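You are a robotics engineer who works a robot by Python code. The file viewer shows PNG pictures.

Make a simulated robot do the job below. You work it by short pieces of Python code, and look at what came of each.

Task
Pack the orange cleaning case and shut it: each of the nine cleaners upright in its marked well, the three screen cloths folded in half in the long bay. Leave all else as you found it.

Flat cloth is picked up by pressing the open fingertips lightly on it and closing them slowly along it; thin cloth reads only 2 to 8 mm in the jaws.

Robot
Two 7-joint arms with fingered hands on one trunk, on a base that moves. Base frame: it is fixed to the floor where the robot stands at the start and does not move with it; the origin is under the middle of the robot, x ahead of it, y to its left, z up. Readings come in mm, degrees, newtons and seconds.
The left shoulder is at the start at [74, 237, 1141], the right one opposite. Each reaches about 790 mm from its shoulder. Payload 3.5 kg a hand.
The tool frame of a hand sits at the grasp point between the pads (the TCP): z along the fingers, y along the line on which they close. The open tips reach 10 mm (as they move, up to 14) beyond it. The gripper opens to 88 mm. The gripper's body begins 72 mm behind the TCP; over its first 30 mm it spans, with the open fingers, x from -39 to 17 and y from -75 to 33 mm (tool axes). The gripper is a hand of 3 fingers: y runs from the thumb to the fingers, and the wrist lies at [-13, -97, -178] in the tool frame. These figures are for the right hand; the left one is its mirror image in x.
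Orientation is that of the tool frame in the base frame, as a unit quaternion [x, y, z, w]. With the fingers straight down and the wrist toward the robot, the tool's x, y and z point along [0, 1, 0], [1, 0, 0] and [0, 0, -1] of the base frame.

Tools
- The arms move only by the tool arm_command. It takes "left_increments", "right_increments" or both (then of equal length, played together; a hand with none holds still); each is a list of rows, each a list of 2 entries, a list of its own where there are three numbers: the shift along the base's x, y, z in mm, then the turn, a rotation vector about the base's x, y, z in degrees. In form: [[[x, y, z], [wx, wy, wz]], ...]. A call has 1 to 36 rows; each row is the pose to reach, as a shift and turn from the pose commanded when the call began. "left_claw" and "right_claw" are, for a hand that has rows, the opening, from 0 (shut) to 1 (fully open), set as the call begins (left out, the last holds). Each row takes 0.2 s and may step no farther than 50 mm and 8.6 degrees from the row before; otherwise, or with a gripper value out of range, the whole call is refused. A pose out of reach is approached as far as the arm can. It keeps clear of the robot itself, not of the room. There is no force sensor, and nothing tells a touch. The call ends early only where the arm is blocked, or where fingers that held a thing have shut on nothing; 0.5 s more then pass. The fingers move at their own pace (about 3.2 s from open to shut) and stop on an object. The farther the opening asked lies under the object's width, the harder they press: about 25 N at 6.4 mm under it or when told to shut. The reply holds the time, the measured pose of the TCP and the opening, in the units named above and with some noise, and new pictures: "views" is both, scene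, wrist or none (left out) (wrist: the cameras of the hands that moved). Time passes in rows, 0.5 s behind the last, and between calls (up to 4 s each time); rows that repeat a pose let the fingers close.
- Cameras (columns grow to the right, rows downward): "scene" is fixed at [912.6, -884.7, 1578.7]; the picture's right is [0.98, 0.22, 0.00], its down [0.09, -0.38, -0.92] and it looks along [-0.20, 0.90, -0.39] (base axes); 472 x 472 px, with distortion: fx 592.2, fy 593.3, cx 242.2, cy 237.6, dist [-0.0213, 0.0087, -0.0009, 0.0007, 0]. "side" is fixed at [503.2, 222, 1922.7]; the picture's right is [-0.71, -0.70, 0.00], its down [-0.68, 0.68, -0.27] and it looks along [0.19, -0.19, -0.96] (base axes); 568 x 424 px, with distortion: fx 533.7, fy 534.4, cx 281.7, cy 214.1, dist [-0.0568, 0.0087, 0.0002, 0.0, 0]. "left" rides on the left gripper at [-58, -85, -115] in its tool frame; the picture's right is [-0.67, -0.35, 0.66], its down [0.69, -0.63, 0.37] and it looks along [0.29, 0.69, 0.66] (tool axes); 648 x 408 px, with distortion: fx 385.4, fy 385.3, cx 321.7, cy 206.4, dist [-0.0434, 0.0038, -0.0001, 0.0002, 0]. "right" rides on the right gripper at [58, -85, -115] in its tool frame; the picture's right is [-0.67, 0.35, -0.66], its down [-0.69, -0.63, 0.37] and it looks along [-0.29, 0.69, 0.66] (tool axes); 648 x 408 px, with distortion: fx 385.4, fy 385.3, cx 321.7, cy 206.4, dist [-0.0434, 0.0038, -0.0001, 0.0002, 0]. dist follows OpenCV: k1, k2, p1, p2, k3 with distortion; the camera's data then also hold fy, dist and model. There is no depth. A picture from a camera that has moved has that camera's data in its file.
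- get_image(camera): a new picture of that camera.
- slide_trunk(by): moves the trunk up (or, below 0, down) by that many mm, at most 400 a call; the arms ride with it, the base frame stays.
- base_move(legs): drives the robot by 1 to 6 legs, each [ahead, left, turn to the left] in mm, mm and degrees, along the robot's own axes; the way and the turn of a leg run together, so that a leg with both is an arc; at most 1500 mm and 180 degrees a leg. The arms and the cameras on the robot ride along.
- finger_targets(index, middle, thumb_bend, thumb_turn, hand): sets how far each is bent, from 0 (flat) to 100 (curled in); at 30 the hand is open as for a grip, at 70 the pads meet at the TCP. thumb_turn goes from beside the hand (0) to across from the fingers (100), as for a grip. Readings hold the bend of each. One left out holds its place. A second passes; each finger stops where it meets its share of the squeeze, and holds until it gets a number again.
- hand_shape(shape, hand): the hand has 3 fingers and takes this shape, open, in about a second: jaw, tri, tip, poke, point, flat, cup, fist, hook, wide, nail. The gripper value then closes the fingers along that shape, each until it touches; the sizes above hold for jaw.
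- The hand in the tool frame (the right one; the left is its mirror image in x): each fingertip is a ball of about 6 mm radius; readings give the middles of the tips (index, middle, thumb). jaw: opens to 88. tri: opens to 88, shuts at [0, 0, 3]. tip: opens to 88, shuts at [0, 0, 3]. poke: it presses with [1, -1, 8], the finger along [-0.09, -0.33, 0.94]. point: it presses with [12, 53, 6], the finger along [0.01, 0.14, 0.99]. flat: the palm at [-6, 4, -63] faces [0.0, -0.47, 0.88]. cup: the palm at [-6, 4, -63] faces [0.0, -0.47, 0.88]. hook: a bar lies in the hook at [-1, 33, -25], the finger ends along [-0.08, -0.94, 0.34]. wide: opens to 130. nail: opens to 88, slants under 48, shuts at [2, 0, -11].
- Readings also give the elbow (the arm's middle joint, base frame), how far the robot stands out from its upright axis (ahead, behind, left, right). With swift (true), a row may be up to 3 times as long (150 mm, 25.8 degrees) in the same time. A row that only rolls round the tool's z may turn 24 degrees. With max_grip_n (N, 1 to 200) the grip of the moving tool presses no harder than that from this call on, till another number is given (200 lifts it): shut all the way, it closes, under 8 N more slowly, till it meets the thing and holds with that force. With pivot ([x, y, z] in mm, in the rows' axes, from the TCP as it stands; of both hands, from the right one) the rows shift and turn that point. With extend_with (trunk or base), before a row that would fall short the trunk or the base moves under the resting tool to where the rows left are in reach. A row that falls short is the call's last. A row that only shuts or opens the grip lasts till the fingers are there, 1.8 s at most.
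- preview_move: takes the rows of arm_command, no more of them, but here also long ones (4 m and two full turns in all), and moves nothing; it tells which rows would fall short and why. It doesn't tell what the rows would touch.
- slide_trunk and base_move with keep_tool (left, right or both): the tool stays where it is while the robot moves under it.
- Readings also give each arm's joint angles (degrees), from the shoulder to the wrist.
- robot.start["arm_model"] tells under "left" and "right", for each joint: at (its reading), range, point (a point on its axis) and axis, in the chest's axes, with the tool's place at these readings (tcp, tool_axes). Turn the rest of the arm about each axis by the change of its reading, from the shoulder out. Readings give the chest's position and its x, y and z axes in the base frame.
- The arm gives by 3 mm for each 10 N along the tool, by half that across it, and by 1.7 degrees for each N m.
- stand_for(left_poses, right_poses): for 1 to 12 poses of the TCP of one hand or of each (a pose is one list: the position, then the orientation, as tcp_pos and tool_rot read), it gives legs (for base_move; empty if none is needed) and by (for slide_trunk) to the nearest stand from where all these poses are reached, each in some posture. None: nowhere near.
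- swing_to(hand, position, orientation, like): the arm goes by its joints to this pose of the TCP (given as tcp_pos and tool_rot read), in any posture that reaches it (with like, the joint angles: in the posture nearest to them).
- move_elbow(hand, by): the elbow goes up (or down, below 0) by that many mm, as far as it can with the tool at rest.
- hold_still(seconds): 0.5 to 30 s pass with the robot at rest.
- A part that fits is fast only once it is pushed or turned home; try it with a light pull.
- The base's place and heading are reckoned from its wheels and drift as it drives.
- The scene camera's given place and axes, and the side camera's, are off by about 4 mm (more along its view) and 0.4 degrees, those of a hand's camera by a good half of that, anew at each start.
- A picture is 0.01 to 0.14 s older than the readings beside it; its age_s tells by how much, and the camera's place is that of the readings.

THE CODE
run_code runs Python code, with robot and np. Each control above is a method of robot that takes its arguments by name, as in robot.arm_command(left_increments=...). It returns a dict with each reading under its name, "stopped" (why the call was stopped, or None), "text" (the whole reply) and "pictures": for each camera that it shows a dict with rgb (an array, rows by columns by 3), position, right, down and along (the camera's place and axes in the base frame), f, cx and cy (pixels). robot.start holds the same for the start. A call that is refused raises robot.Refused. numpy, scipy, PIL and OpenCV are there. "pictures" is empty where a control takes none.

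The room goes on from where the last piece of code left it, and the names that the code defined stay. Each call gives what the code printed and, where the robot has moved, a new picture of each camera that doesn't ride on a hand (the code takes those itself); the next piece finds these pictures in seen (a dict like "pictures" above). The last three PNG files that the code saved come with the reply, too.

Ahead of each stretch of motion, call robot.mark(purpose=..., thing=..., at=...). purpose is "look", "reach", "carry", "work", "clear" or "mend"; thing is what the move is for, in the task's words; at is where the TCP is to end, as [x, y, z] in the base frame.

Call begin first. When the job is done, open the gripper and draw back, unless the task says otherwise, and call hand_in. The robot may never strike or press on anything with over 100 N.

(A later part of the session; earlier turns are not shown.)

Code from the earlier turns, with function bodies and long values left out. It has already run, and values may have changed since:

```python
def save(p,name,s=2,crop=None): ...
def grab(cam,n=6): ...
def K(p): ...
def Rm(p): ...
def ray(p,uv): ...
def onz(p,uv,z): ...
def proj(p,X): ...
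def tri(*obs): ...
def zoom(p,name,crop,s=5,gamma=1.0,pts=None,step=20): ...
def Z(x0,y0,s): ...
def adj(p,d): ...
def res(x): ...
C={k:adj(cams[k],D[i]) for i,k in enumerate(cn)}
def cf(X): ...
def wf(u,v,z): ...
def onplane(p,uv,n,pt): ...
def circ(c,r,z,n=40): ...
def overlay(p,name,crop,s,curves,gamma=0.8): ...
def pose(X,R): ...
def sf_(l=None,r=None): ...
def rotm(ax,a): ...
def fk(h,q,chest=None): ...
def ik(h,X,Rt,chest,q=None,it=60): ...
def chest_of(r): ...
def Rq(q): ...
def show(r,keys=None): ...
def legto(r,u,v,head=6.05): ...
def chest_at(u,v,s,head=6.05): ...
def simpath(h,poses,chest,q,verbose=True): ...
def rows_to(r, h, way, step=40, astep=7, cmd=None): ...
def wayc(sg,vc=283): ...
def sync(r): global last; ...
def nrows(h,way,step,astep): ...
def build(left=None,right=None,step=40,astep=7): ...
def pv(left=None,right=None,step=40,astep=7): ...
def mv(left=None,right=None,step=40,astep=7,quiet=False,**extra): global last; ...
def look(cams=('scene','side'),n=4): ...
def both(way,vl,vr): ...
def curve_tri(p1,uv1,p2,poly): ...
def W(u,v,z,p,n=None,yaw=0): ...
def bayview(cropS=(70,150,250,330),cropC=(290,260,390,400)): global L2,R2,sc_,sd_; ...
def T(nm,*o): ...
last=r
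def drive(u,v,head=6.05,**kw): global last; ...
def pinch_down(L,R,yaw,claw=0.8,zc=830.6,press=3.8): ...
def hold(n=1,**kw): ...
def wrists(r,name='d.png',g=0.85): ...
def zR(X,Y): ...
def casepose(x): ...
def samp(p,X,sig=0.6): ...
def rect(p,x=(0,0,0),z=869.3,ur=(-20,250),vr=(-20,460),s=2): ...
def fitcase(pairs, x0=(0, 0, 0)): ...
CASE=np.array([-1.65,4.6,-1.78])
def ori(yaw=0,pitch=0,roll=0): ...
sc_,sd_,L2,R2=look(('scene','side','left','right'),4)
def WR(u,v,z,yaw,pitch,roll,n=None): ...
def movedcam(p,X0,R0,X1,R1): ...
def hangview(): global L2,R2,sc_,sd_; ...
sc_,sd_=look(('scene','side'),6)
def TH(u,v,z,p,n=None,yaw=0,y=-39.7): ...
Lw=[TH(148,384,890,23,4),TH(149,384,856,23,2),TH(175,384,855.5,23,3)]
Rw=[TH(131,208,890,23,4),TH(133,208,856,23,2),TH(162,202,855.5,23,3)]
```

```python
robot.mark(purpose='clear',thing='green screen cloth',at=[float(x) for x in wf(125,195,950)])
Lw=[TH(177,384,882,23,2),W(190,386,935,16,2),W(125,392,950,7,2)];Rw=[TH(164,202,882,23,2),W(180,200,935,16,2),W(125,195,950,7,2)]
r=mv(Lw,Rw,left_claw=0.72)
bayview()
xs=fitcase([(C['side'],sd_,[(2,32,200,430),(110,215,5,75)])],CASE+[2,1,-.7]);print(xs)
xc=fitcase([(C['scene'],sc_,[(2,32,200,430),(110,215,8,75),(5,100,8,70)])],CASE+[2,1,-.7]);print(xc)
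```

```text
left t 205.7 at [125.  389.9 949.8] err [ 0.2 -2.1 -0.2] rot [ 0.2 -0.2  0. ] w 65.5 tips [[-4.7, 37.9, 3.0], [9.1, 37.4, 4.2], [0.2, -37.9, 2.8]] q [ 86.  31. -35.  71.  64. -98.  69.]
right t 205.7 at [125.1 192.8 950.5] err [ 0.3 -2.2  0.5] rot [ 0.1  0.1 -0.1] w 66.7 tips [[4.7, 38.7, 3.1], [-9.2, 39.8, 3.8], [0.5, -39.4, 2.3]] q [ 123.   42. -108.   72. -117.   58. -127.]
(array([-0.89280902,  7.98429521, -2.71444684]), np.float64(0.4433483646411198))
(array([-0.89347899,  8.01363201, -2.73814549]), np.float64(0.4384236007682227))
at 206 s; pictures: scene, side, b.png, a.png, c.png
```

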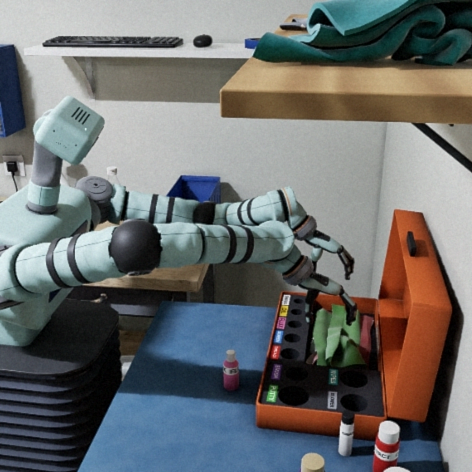

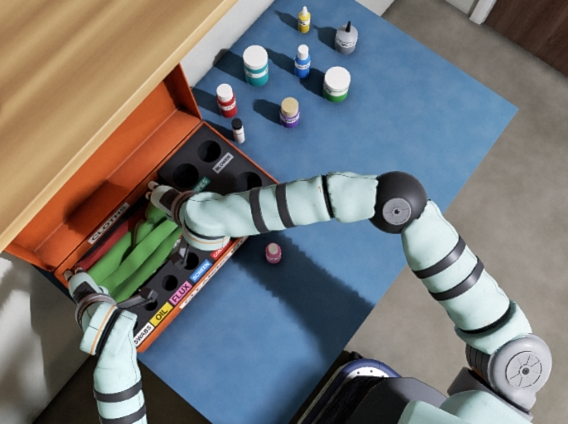

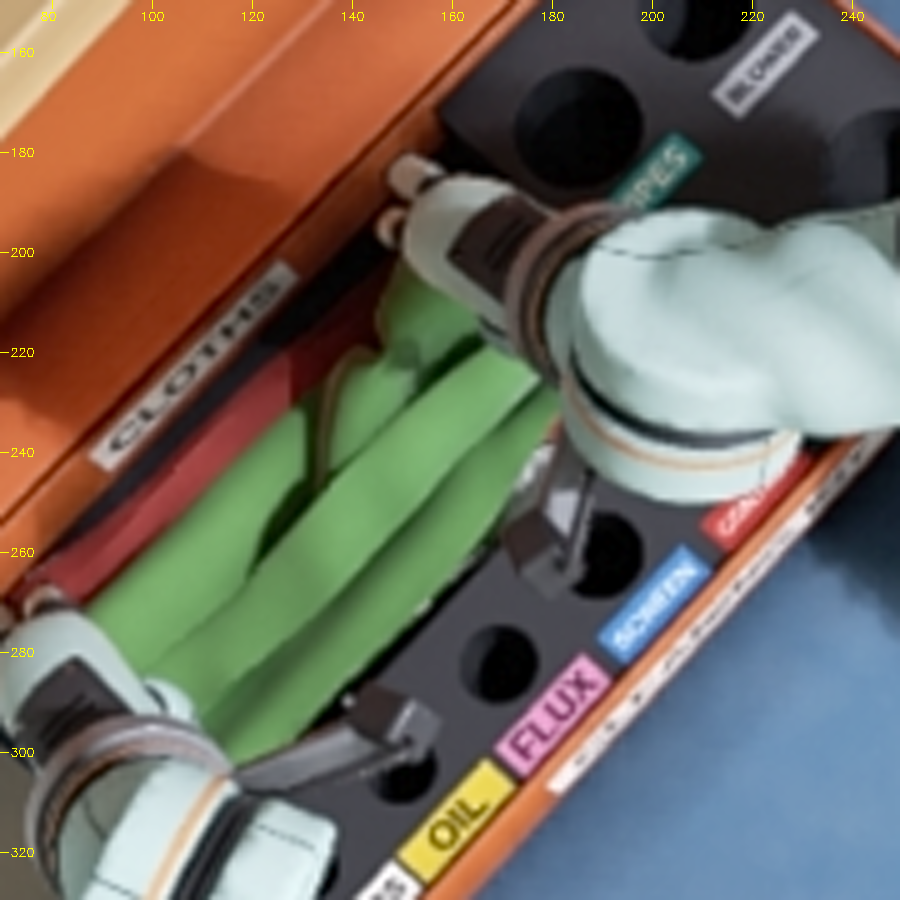

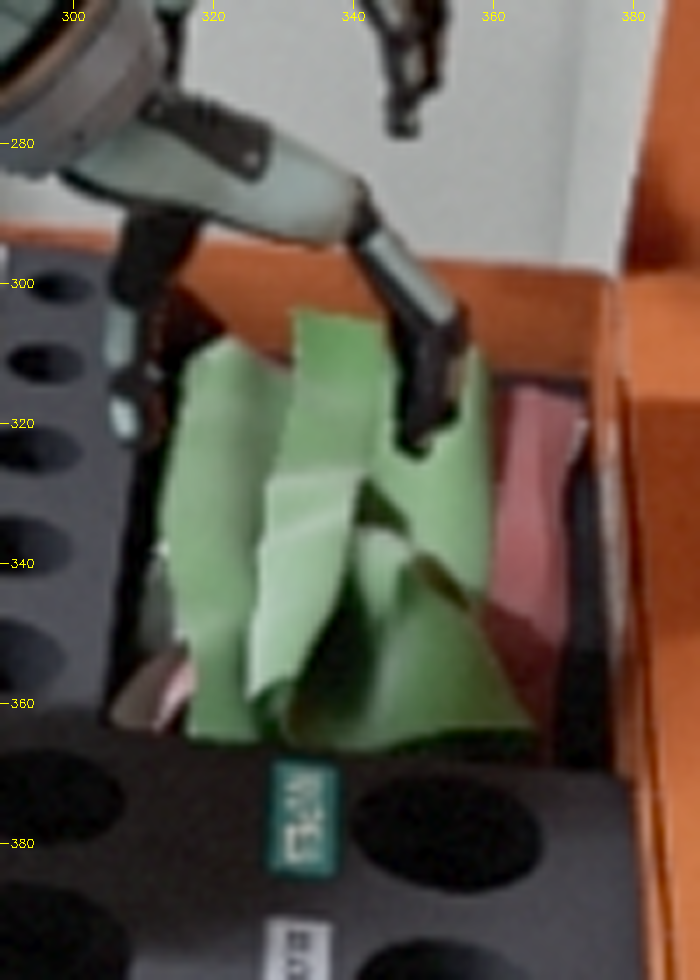

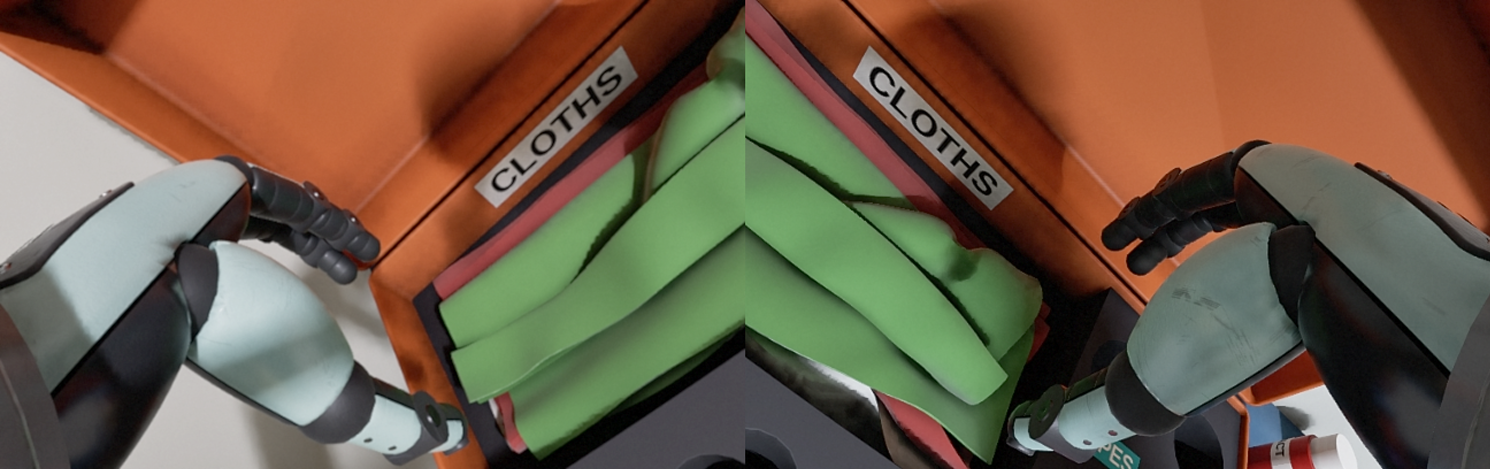

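```python
CASE=np.array([-0.89,8.0,-2.73]); O,U,V=casepose(CASE); HEAD=6.05+CASE[2]
zoom(R2,'a.png',(0,100,300,408),3.2,0.75);zoom(L2,'b.png',(370,100,648,408),3.2,0.8);zoom(sc_,'c.png',(300,295,380,375),12,0.7,step=10)
print(cf(last['left_tcp_pos']),cf(last['right_tcp_pos']))
```

```text
[117.9 388.5 949.8] [121.3 191.4 950.5]
at 206 s; pictures: a.png, b.png, c.png
```

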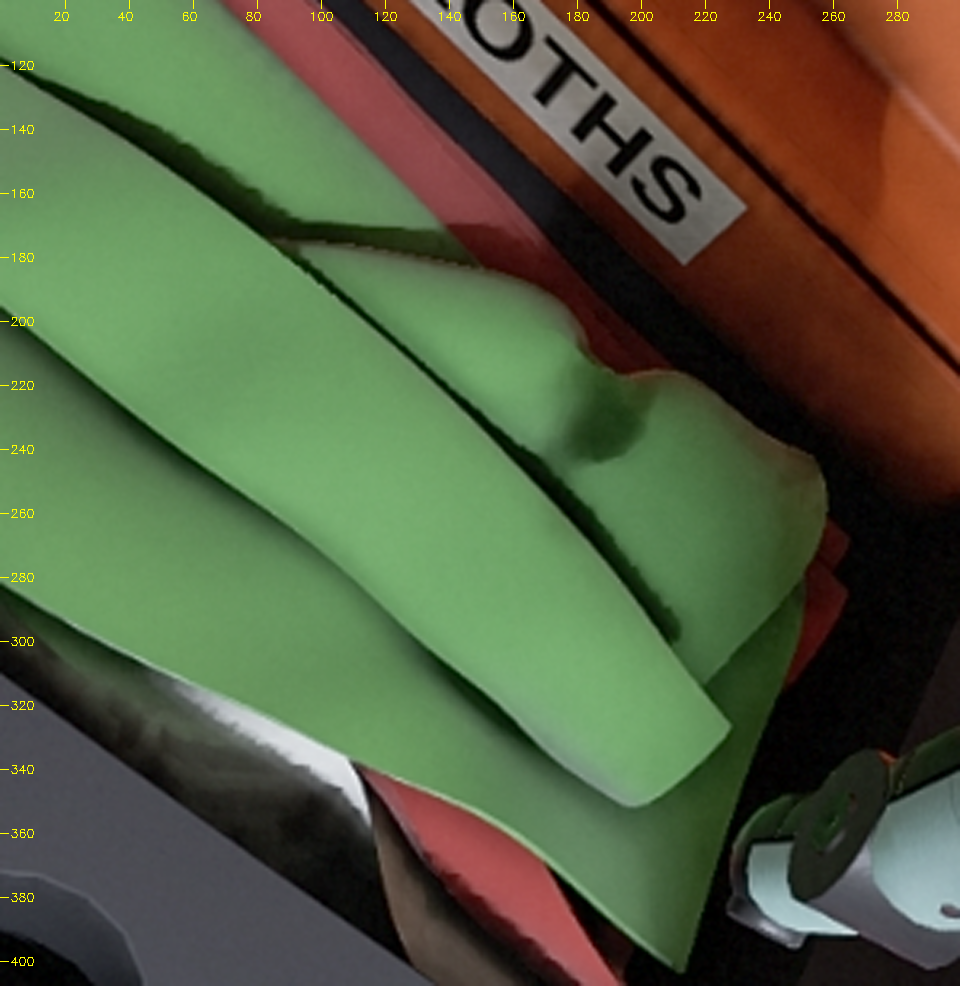

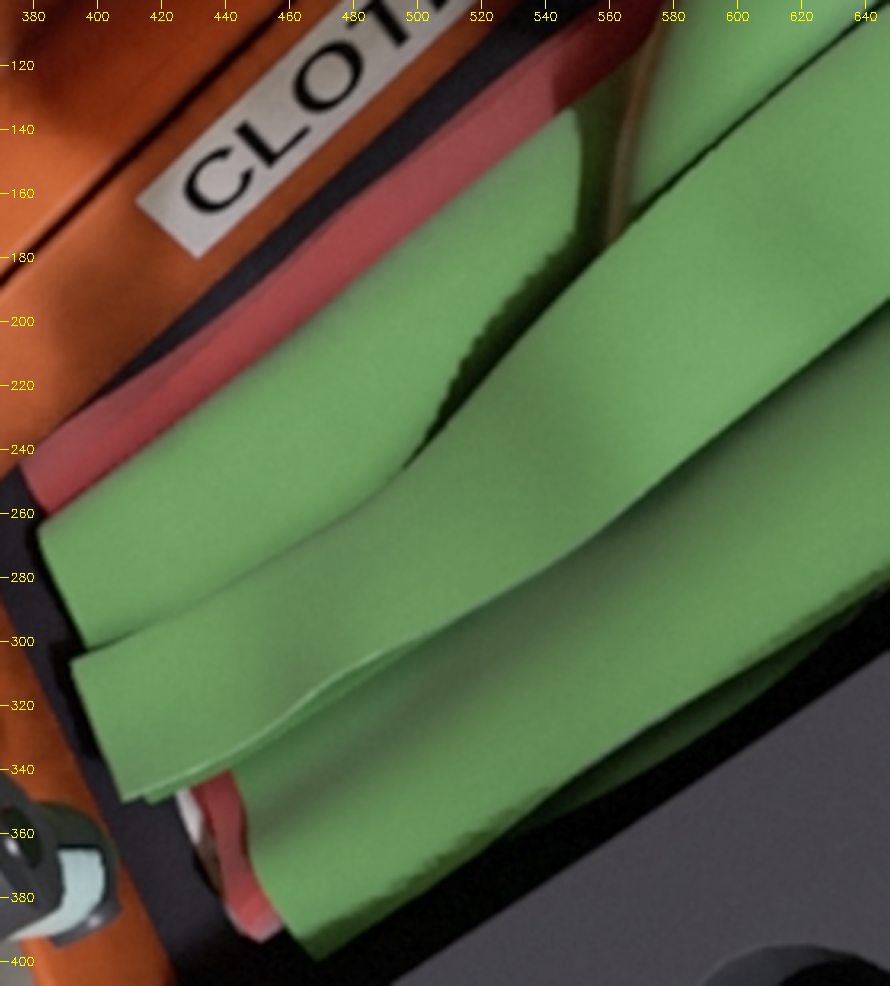

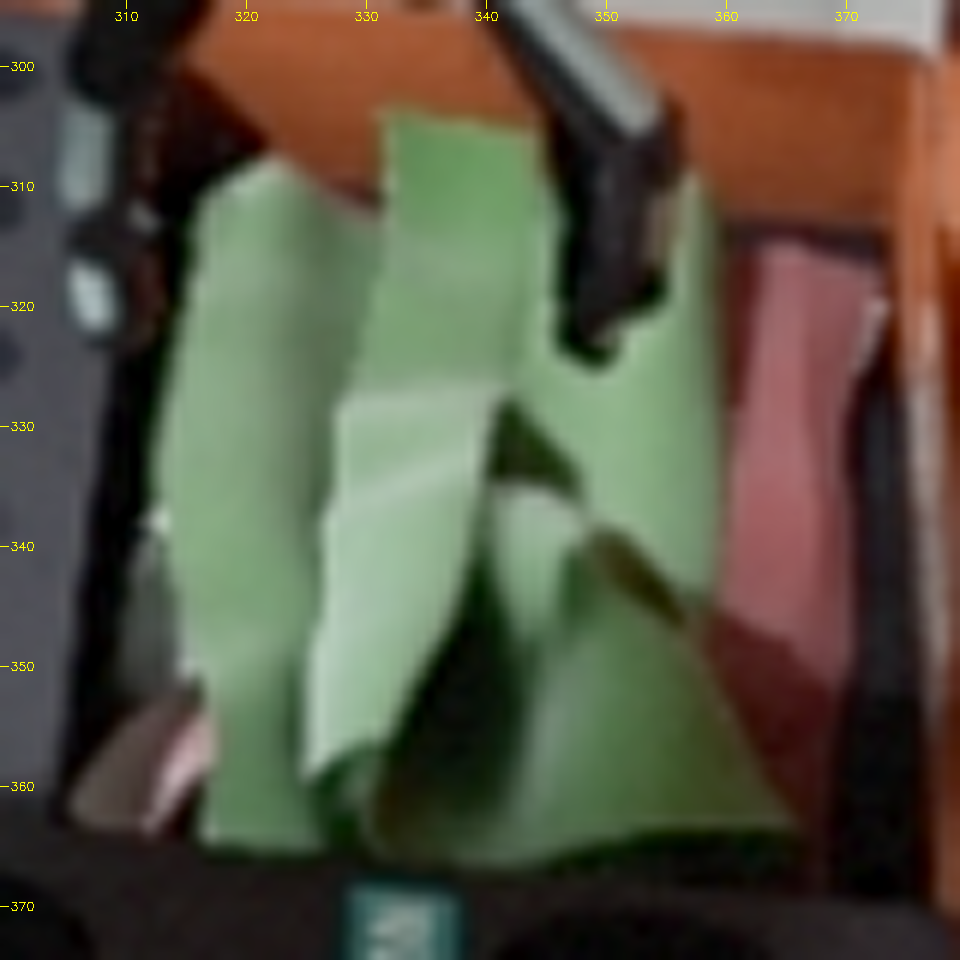

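```python
T('flapL corner',(L2,(408,350)),(sc_,(331.5,303.5)))
T('crestL end',(L2,(392,307)),(sc_,(344,305)))
T('foldL',(L2,(382,267)),(sc_,(357,308.5)))
T('crestR end',(R2,(228,327)),(sc_,(331,357)))
T('flapR',(R2,(198,352)),(sc_,(325,359)))
eL=[(408,350),(445,332),(475,309),(510,292),(550,272),(590,240),(648,192)]
print([cf(onz(L2,uv,860))[:2].tolist() for uv in eL])
cL=[(392,307),(440,283),(490,252),(530,203),(565,170),(648,98)]
print([cf(onz(L2,uv,864))[:2].tolist() for uv in cL])
print('R crest',[cf(onz(R2,uv,872))[:2].tolist() for uv in [(228,327),(200,290),(170,250),(130,212),(85,175)]])
print('R edge',[cf(onz(R2,uv,860))[:2].tolist() for uv in [(198,352),(160,325),(120,290),(80,257)]])
print('flux',cf([668,83.6,903]),'base',cf([*last['base_pos'][:2],0]) if 'base_pos' in last else [k for k in last])
tp=[(-30,1060,15),(-100,960,8),(-215,845,0),(-155,828,0)]
simpath('right',[W(u,197,z,p) for u,z,p in tp],chest_of(last),np.array(last['right_joint angles']))
simpath('left',[W(u,400,z,p) for u,z,p in tp],chest_of(last),np.array(last['left_joint angles']))
pv([W(u,400,z,p,6) for u,z,p in tp],[W(u,197,z,p,6) for u,z,p in tp])
```

```text
flapL corner [124.5 414.5 862.7] [0.6, 0.6]
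crestL end [154.4 412.4 861.9] [1.2, 1.2]
foldL [186.1 407.2 858.3] [0.8, 0.8]
crestR end [131.3 179.1 869.2] [0.9, 0.9]
flapR [117.4 183.3 858.8] [1.2, 1.2]
[[125.5, 415.4], [120.8, 391.1], [121.0, 370.5], [116.9, 350.9], [112.8, 330.3], [113.4, 307.4], [114.6, 275.8]]
[[151.6, 410.8], [143.6, 377.6], [139.1, 345.3], [146.6, 313.2], [148.3, 289.7], [149.1, 240.4]]
R crest [[130.6, 180.3], [136.8, 204.6], [143.4, 230.4], [144.9, 258.4], [143.8, 286.0]]
R edge [[115.5, 183.5], [114.4, 208.4], [115.7, 234.8], [116.1, 259.0]]
flux [-68.8 112.9 903. ] base ['stopped', 'text', 'clock', 'left_tcp_pos', 'left_tool_rot', 'left_gripper_width', 'left_shape', 'left_bend', 'left_fingertips', 'left_joint angles', 'left_elbow', 'right_tcp_pos', 'right_tool_rot', 'right_gripper_width', 'right_shape', 'right_bend', 'right_fingertips', 'right_joint angles', 'right_elbow', "left joints allow a turn about the tool's z of", "right joints allow a turn about the tool's z of", 'trunk travel left (down, up)', 'robot x, y, heading', 'stands out', 'chest position', 'chest axes', 'pictures']
right [ -30.  197. 1060.] err 0.0 [ 146.   57. -110.  112. -129.   75. -107.] elbow [-281.  -70. 1281.]
right [-100.  197.  960.] err 0.0 [ 141.   55. -112.  128. -137.   78.  -91.] elbow [-261.  -64. 1260.]
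right [-215.  197.  845.] err 9.1 [ 130.   42. -115.  142. -152.   88.  -66.] elbow [-216.   -9. 1213.]
right [-155.  197.  828.] err 0.0 [ 126.   45. -118.  132. -152.   80.  -73.] elbow [-211.  -28. 1195.]
left [ -30.  400. 1060.] err 0.0 [  85.   46.  -29.  113.   91. -132.  103.] elbow [-238.  632. 1034.]
left [-100.  400.  960.] err 0.0 [  74.   51.  -35.  130.   95. -134.  118.] elbow [-266.  665.  993.]
left [-215.  400.  845.] err 39.0 [  57.   51.  -46.  142.   91. -142.  137.] elbow [-314.  685.  928.]
left [-155.  400.  828.] err 0.0 [  52.   45.  -39.  135.   78. -131.  115.] elbow [-322.  668.  895.]
left hand would fall short: row 17, 18, 19 (row 17: joint 4 at its end (1 is at the shoulder); short by 15.0 mm and 1.0 degrees; another posture of the arm reaches the last pose; with extend_with the robot looks for a place from which the rows are in reach)
at 206 s; pictures: scene, side
```

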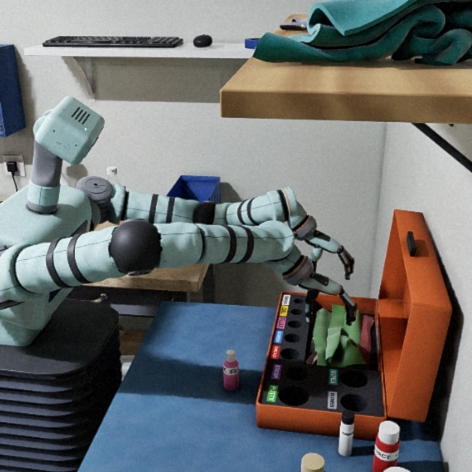

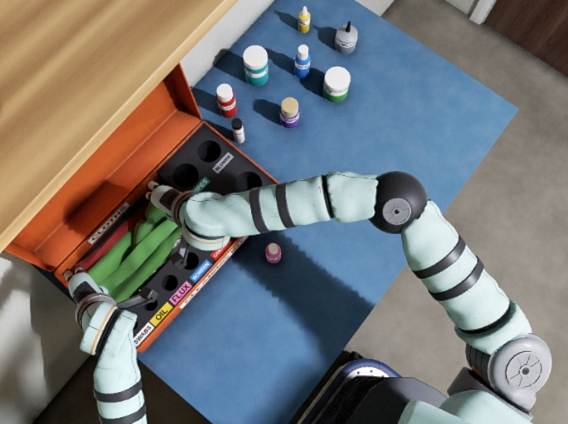

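```python
robot.mark(purpose='mend',thing='green screen cloth: take it up by its top edge',at=[float(x) for x in wf(131,201,865)])
Lw=[W(137,402,900,3,4),W(138,404,862,2,3)];Rw=[W(130,199,900,3,4),W(131,201,865,2,3)]
r=mv(Lw,Rw,left_claw=0.42,right_claw=0.35)
r=mv([W(139,404,862,2,8)],[W(131,201,865,2,8)],left_claw=0,right_claw=0)
r=mv([W(141,403,900,4,3)],[W(136,201,900,4,3)])
bayview()
```

```text
left t 207.6 at [138.  402.2 861.4] err [ 0.1 -1.8 -0.6] rot [ 0.3 -0.1 -0.1] w 36.3 tips [[-5.3, 24.2, 3.3], [9.2, 24.1, 2.3], [0.0, -24.5, 3.0]] q [ 82.  27. -37.  57.  60. -84.  58.]
right t 207.6 at [131.1 199.2 865.3] err [ 0.2 -1.8  0.3] rot [-0.1 -0.   0. ] w 28.1 tips [[5.1, 21.0, 4.0], [-9.1, 21.9, 3.6], [-0.2, -21.3, 3.5]] q [ 114.   35. -108.   62. -114.   55. -129.]
left t 211.2 at [138.7 401.9 861.9] err [-0.1 -2.1 -0.1] rot [ 0.3 -0.1 -0.1] w 0.0 tips [[-6.4, -0.8, 2.3], [10.9, -1.8, 2.7], [1.7, 2.2, 1.4]] q [ 83.  27. -37.  57.  60. -84.  58.]
right t 211.2 at [131.3 199.2 865.3] err [ 0.4 -1.8  0.3] rot [-0.1 -0.   0. ] w 0.0 tips [[6.3, 2.0, 3.1], [-9.1, 1.5, 2.8], [-1.2, -6.9, 3.4]] q [ 114.   35. -108.   62. -114.   55. -129.]
left t 212.4 at [141.  401.  900.1] err [ 0.1 -2.   0.1] rot [ 0.2 -0.  -0.2] w 0.0 tips [[-7.0, 4.1, 4.0], [8.7, 0.8, 3.7], [0.9, -1.9, 0.9]] q [ 85.  28. -36.  59.  61. -88.  59.]
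right t 212.4 at [136.5 199.5 900.4] err [ 0.6 -1.5  0.4] rot [0.2 0.1 0. ] w 0.0 tips [[6.3, 2.0, 3.1], [-9.1, 1.5, 2.8], [-1.2, -6.9, 3.4]] q [ 117.   36. -107.   62. -114.   56. -130.]
at 212 s; pictures: scene, side, b.png, a.png, c.png
```

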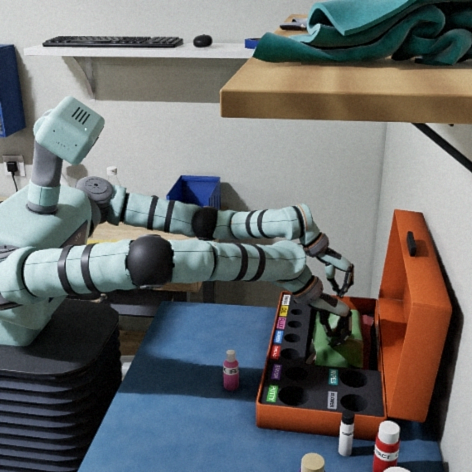

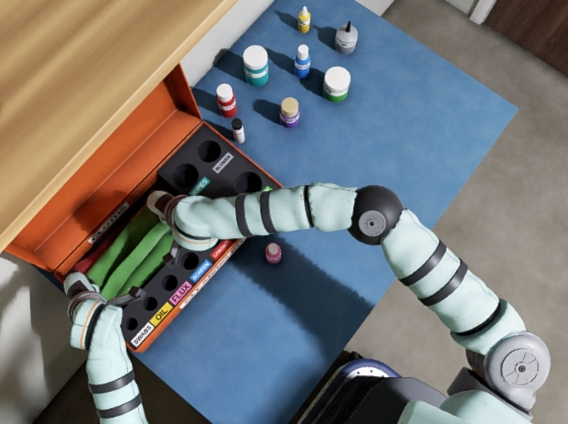

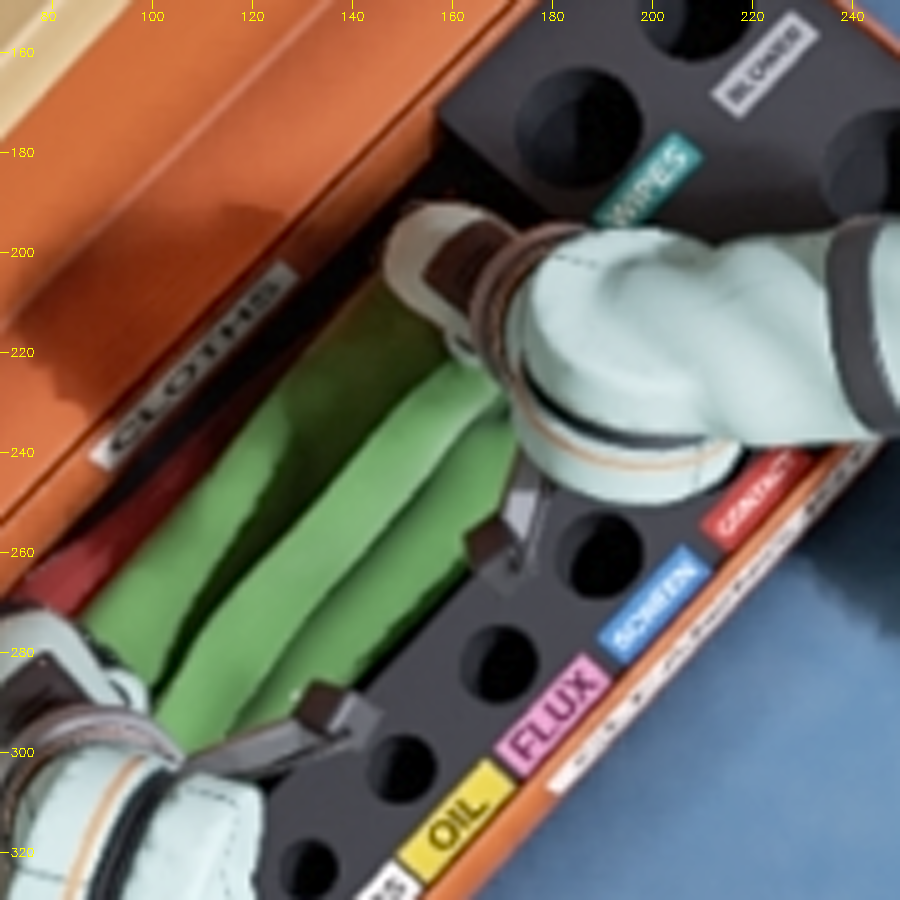

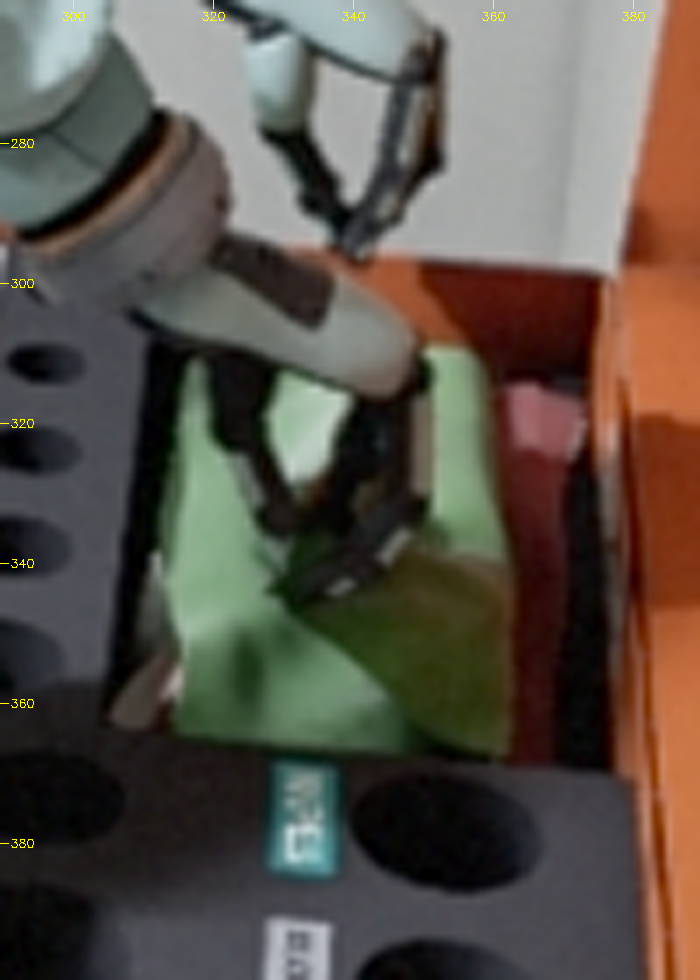

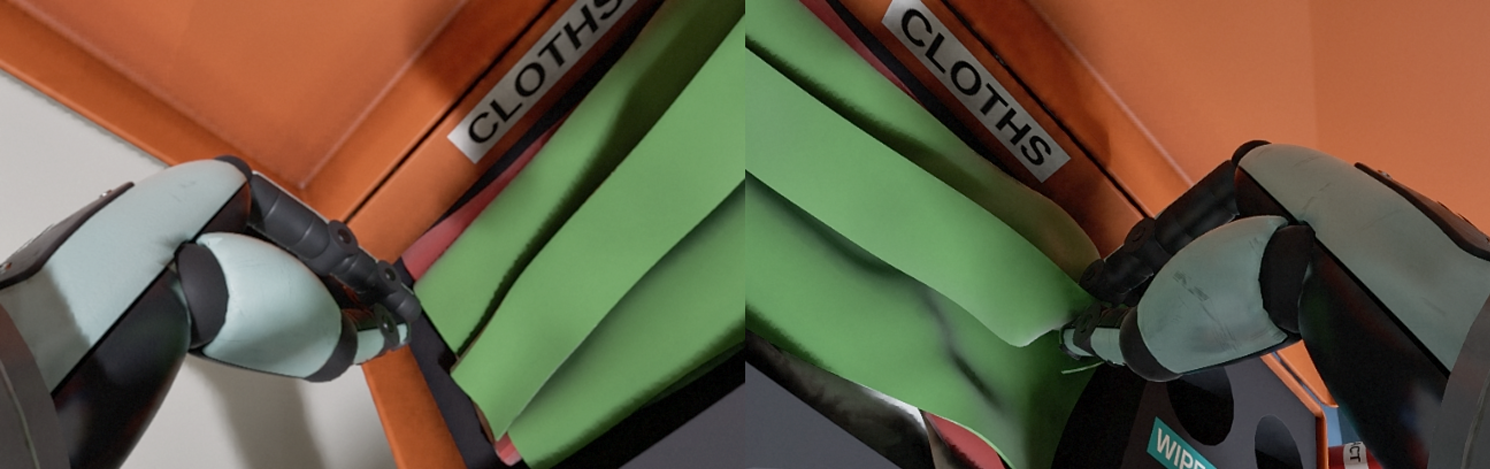

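```python
robot.mark(purpose='mend',thing='green screen cloth: raise its top edge',at=[float(x) for x in wf(140,222,965)])
r=mv([W(125,400,915,5,5)],[WR(140,222,965,0,10,8,5)],left_claw=0.5)
bayview(cropC=(285,235,390,385))
```

```text
left t 213.9 at [124.5 398.6 915. ] err [-0.4 -1.4  0. ] rot [ 0.3 -0.1 -0.1] w 44.1 tips [[-5.3, 26.6, 3.3], [9.2, 28.3, 3.7], [0.1, -29.2, 1.6]] q [ 83.  30. -35.  67.  62. -93.  64.]
right t 213.9 at [140.6 220.6 965.8] err [ 0.7 -1.4  0.8] rot [0.1 0.1 0.3] w 0.0 tips [[6.3, 2.0, 3.1], [-9.1, 1.5, 2.8], [-1.2, -6.9, 3.4]] q [ 121.   40. -104.   67. -116.   52. -124.]
at 214 s; pictures: scene, side, b.png, a.png, c.png
```

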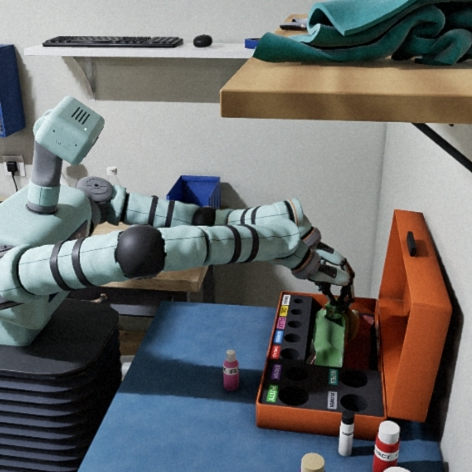

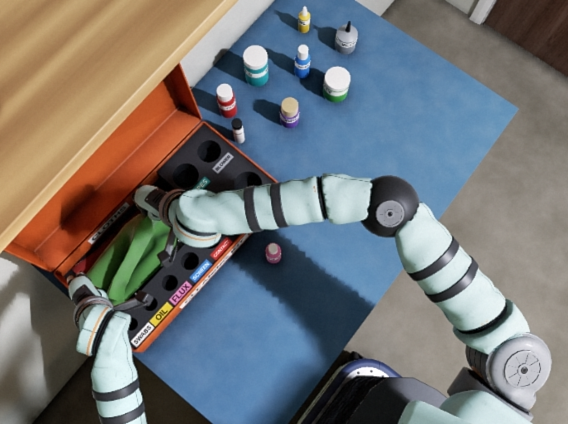

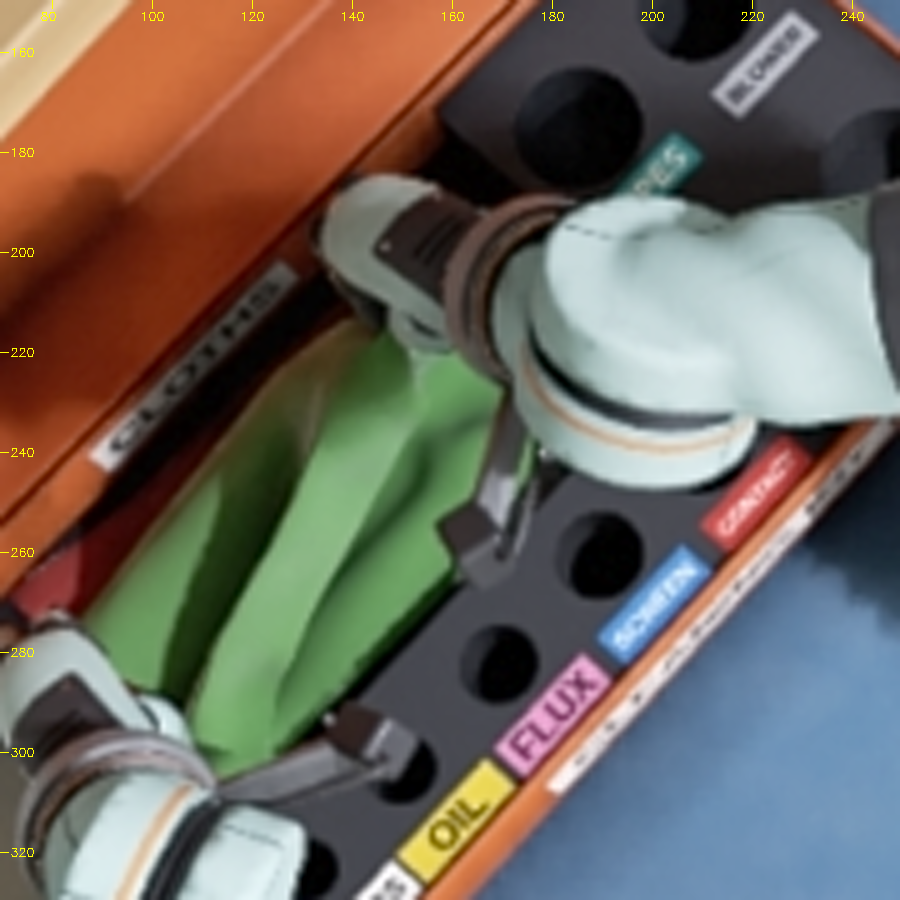

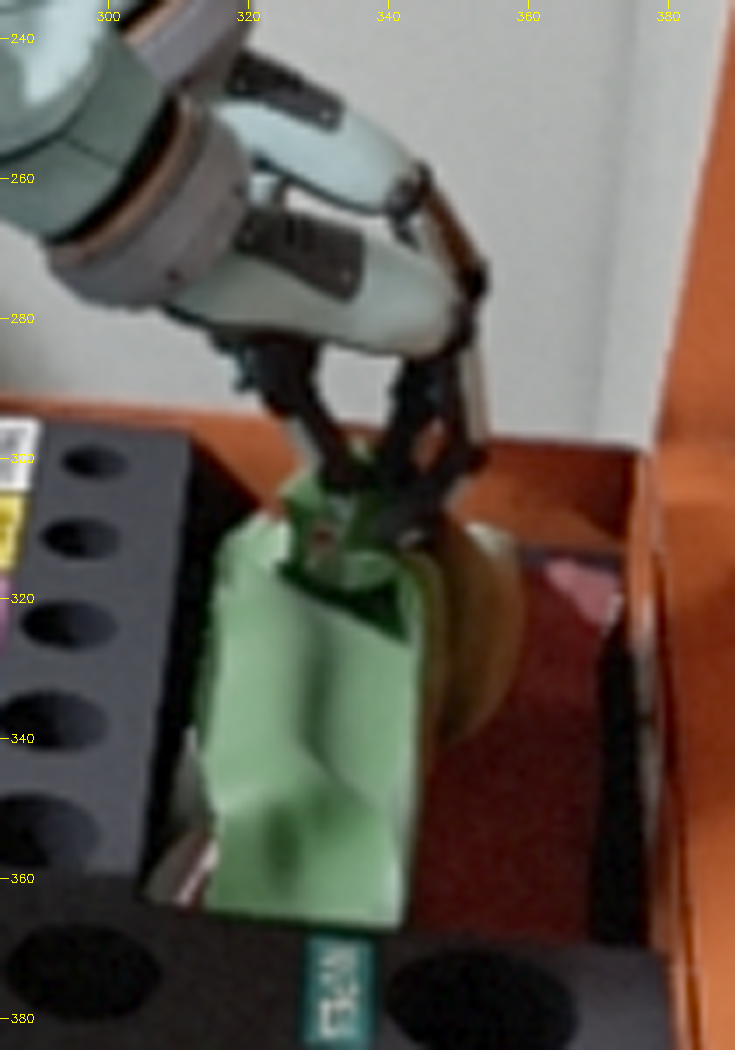

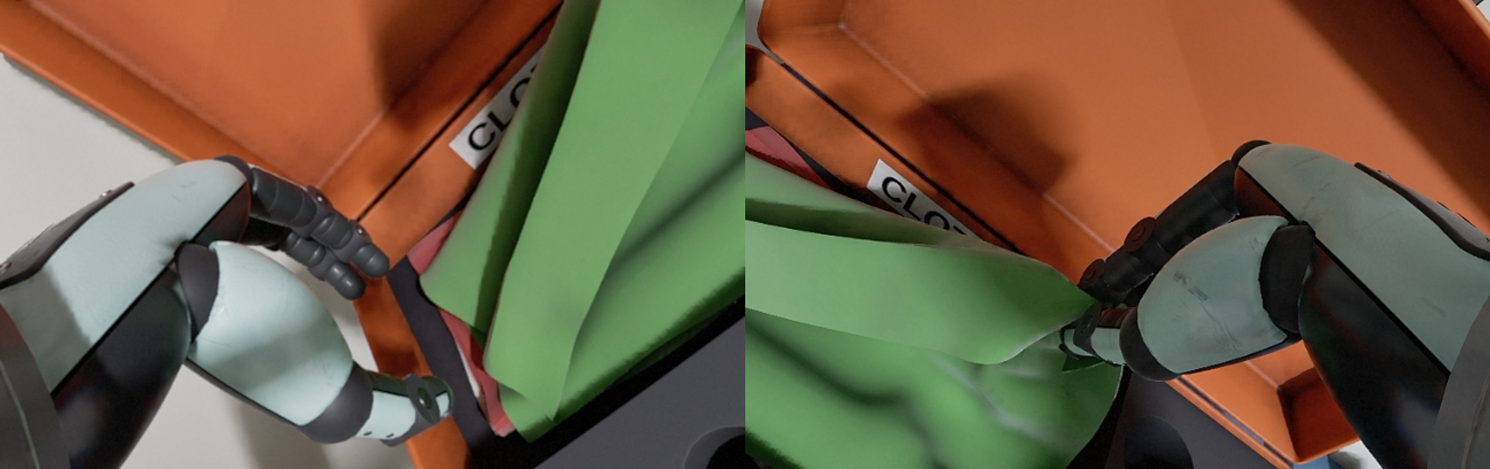

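```python
zoom(L2,'a.png',(370,100,648,408),3.2,0.8);zoom(sd_,'b.png',(85,210,175,315),9,0.9,step=10)
crest=[(106,298),(108,290),(113,276),(125,258),(131,243),(136,232)]
edge=[(123,303),(124,293),(127,282),(133,269),(141,254),(152,232)]
for uv in [(421,318),(428,280),(438,238),(457,195),(475,150)]: print('crest',curve_tri(L2,uv,sd_,crest))
for uv in [(483,368),(492,330),(505,285),(522,240),(540,200),(590,110)]: print('edge',curve_tri(L2,uv,sd_,edge))
```

```text
crest (0.4, array([124.6, 399.7, 851.8]))
crest (0.2, array([128.4, 380.9, 867.9]))
crest (0.2, array([131.5, 362.8, 882.6]))
crest (0.1, array([130.7, 344.2, 896.4]))
crest (0.2, array([128.2, 328.4, 911.3]))
edge (0.2, array([ 90.6, 388.3, 847.2]))
edge (0.3, array([101.2, 375.6, 846.9]))
edge (0.3, array([107.4, 357.1, 860.1]))
edge (0.0, array([110. , 339. , 874.9]))
edge (0.2, array([112.2, 324.2, 884.6]))
edge (0.1, array([114.8, 294.6, 901.8]))
at 214 s; pictures: a.png, b.png
```

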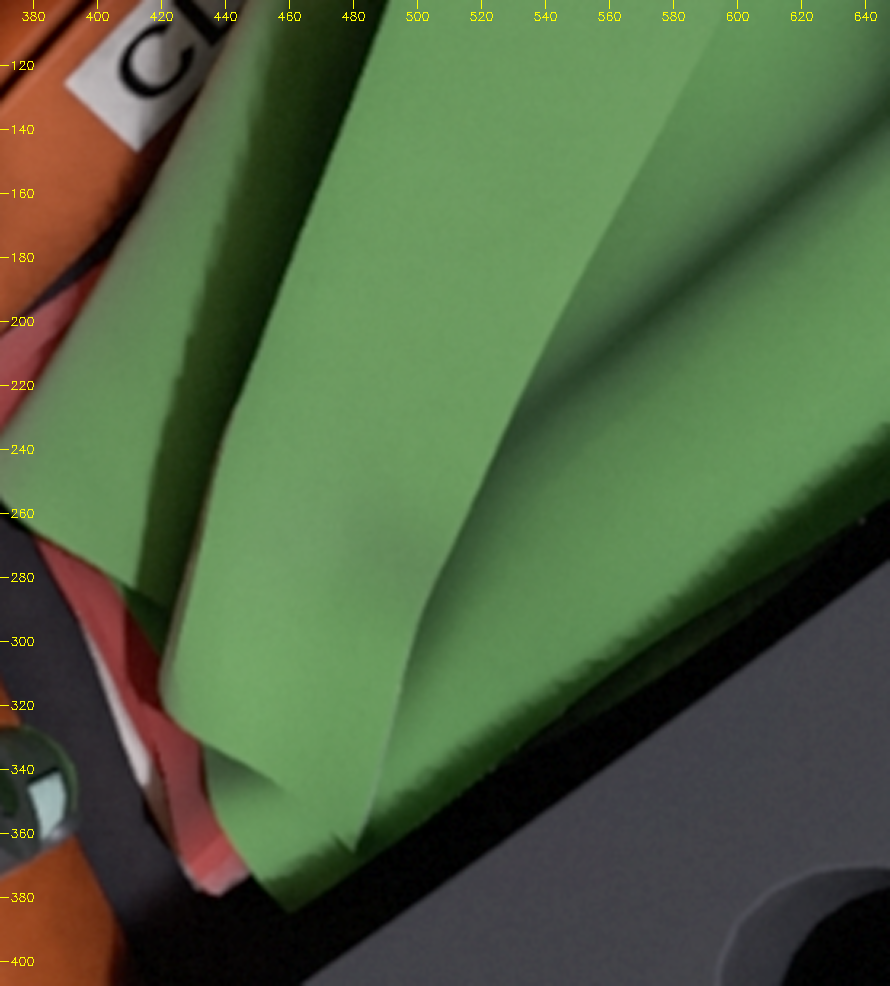

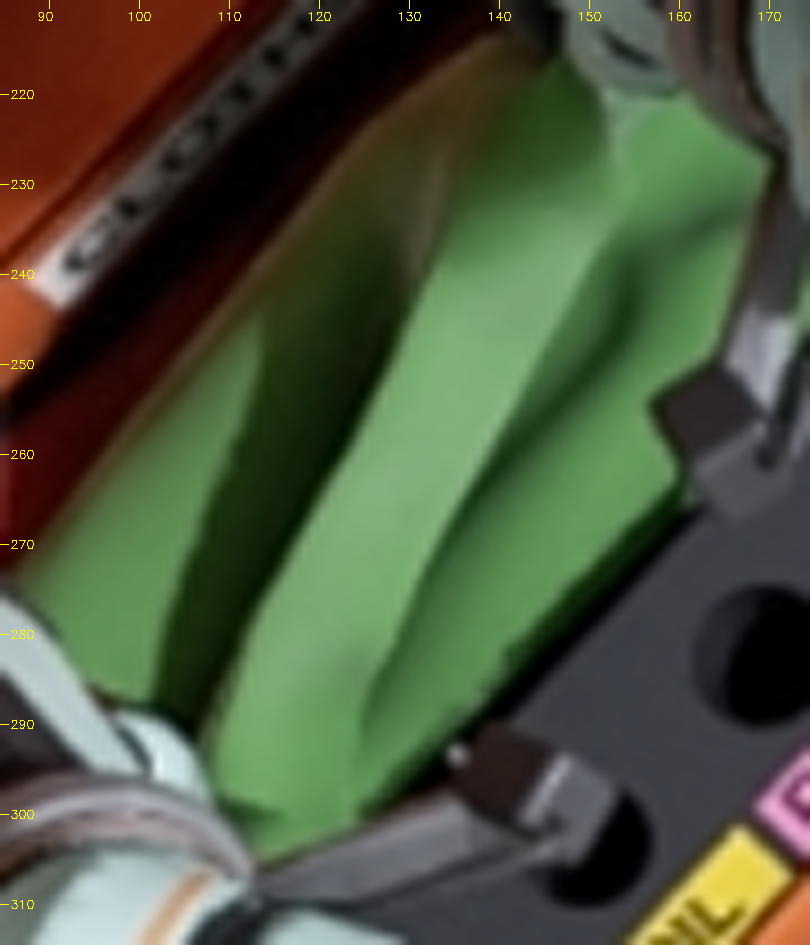

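```python
robot.mark(purpose='mend',thing='green screen cloth: pinch its left top corner',at=[float(x) for x in wf(130,374,864)])
r=mv([W(130,378,890,3,2),W(130,374,864,2,2)],None,left_claw=0.42)
r=mv([W(130,374,864,2,8)],None,left_claw=0)
r=mv([W(132,384,900,5,3)],[WR(140,216,965,0,10,5,3)])
bayview(cropC=(285,235,390,385))
```

```text
left t 215.5 at [130.2 371.1 863.7] err [ 0.4 -2.9 -0.3] rot [-0.1 -0.1 -0.2] w 35.9 tips [[-5.1, 24.1, 3.9], [9.1, 23.5, 3.2], [0.6, -24.8, 2.0]] q [ 83.  24. -37.  58.  58. -87.  62.]
left t 219.3 at [129.9 371.7 864.1] err [ 0.  -2.3  0.1] rot [-0.1 -0.1 -0.2] w 0.0 tips [[-4.9, 0.6, 2.7], [11.4, 2.5, 3.5], [-0.4, -8.3, 3.6]] q [ 83.  25. -37.  59.  58. -87.  62.]
left t 220.3 at [131.7 381.9 900.7] err [-0.2 -2.2  0.7] rot [ 0.1 -0.1 -0.1] w 0.0 tips [[-4.9, 0.6, 2.7], [11.4, 2.5, 3.5], [-0.4, -8.3, 3.6]] q [ 84.  28. -38.  63.  60. -89.  64.]
right t 220.3 at [140.3 213.9 965.6] err [ 0.5 -2.1  0.6] rot [ 0.4 -0.  -0.1] w 0.0 tips [[6.3, 2.0, 3.1], [-9.1, 1.5, 2.8], [-1.2, -6.9, 3.4]] q [ 122.   40. -105.   67. -117.   54. -124.]
at 220 s; pictures: scene, side, b.png, a.png, c.png
```

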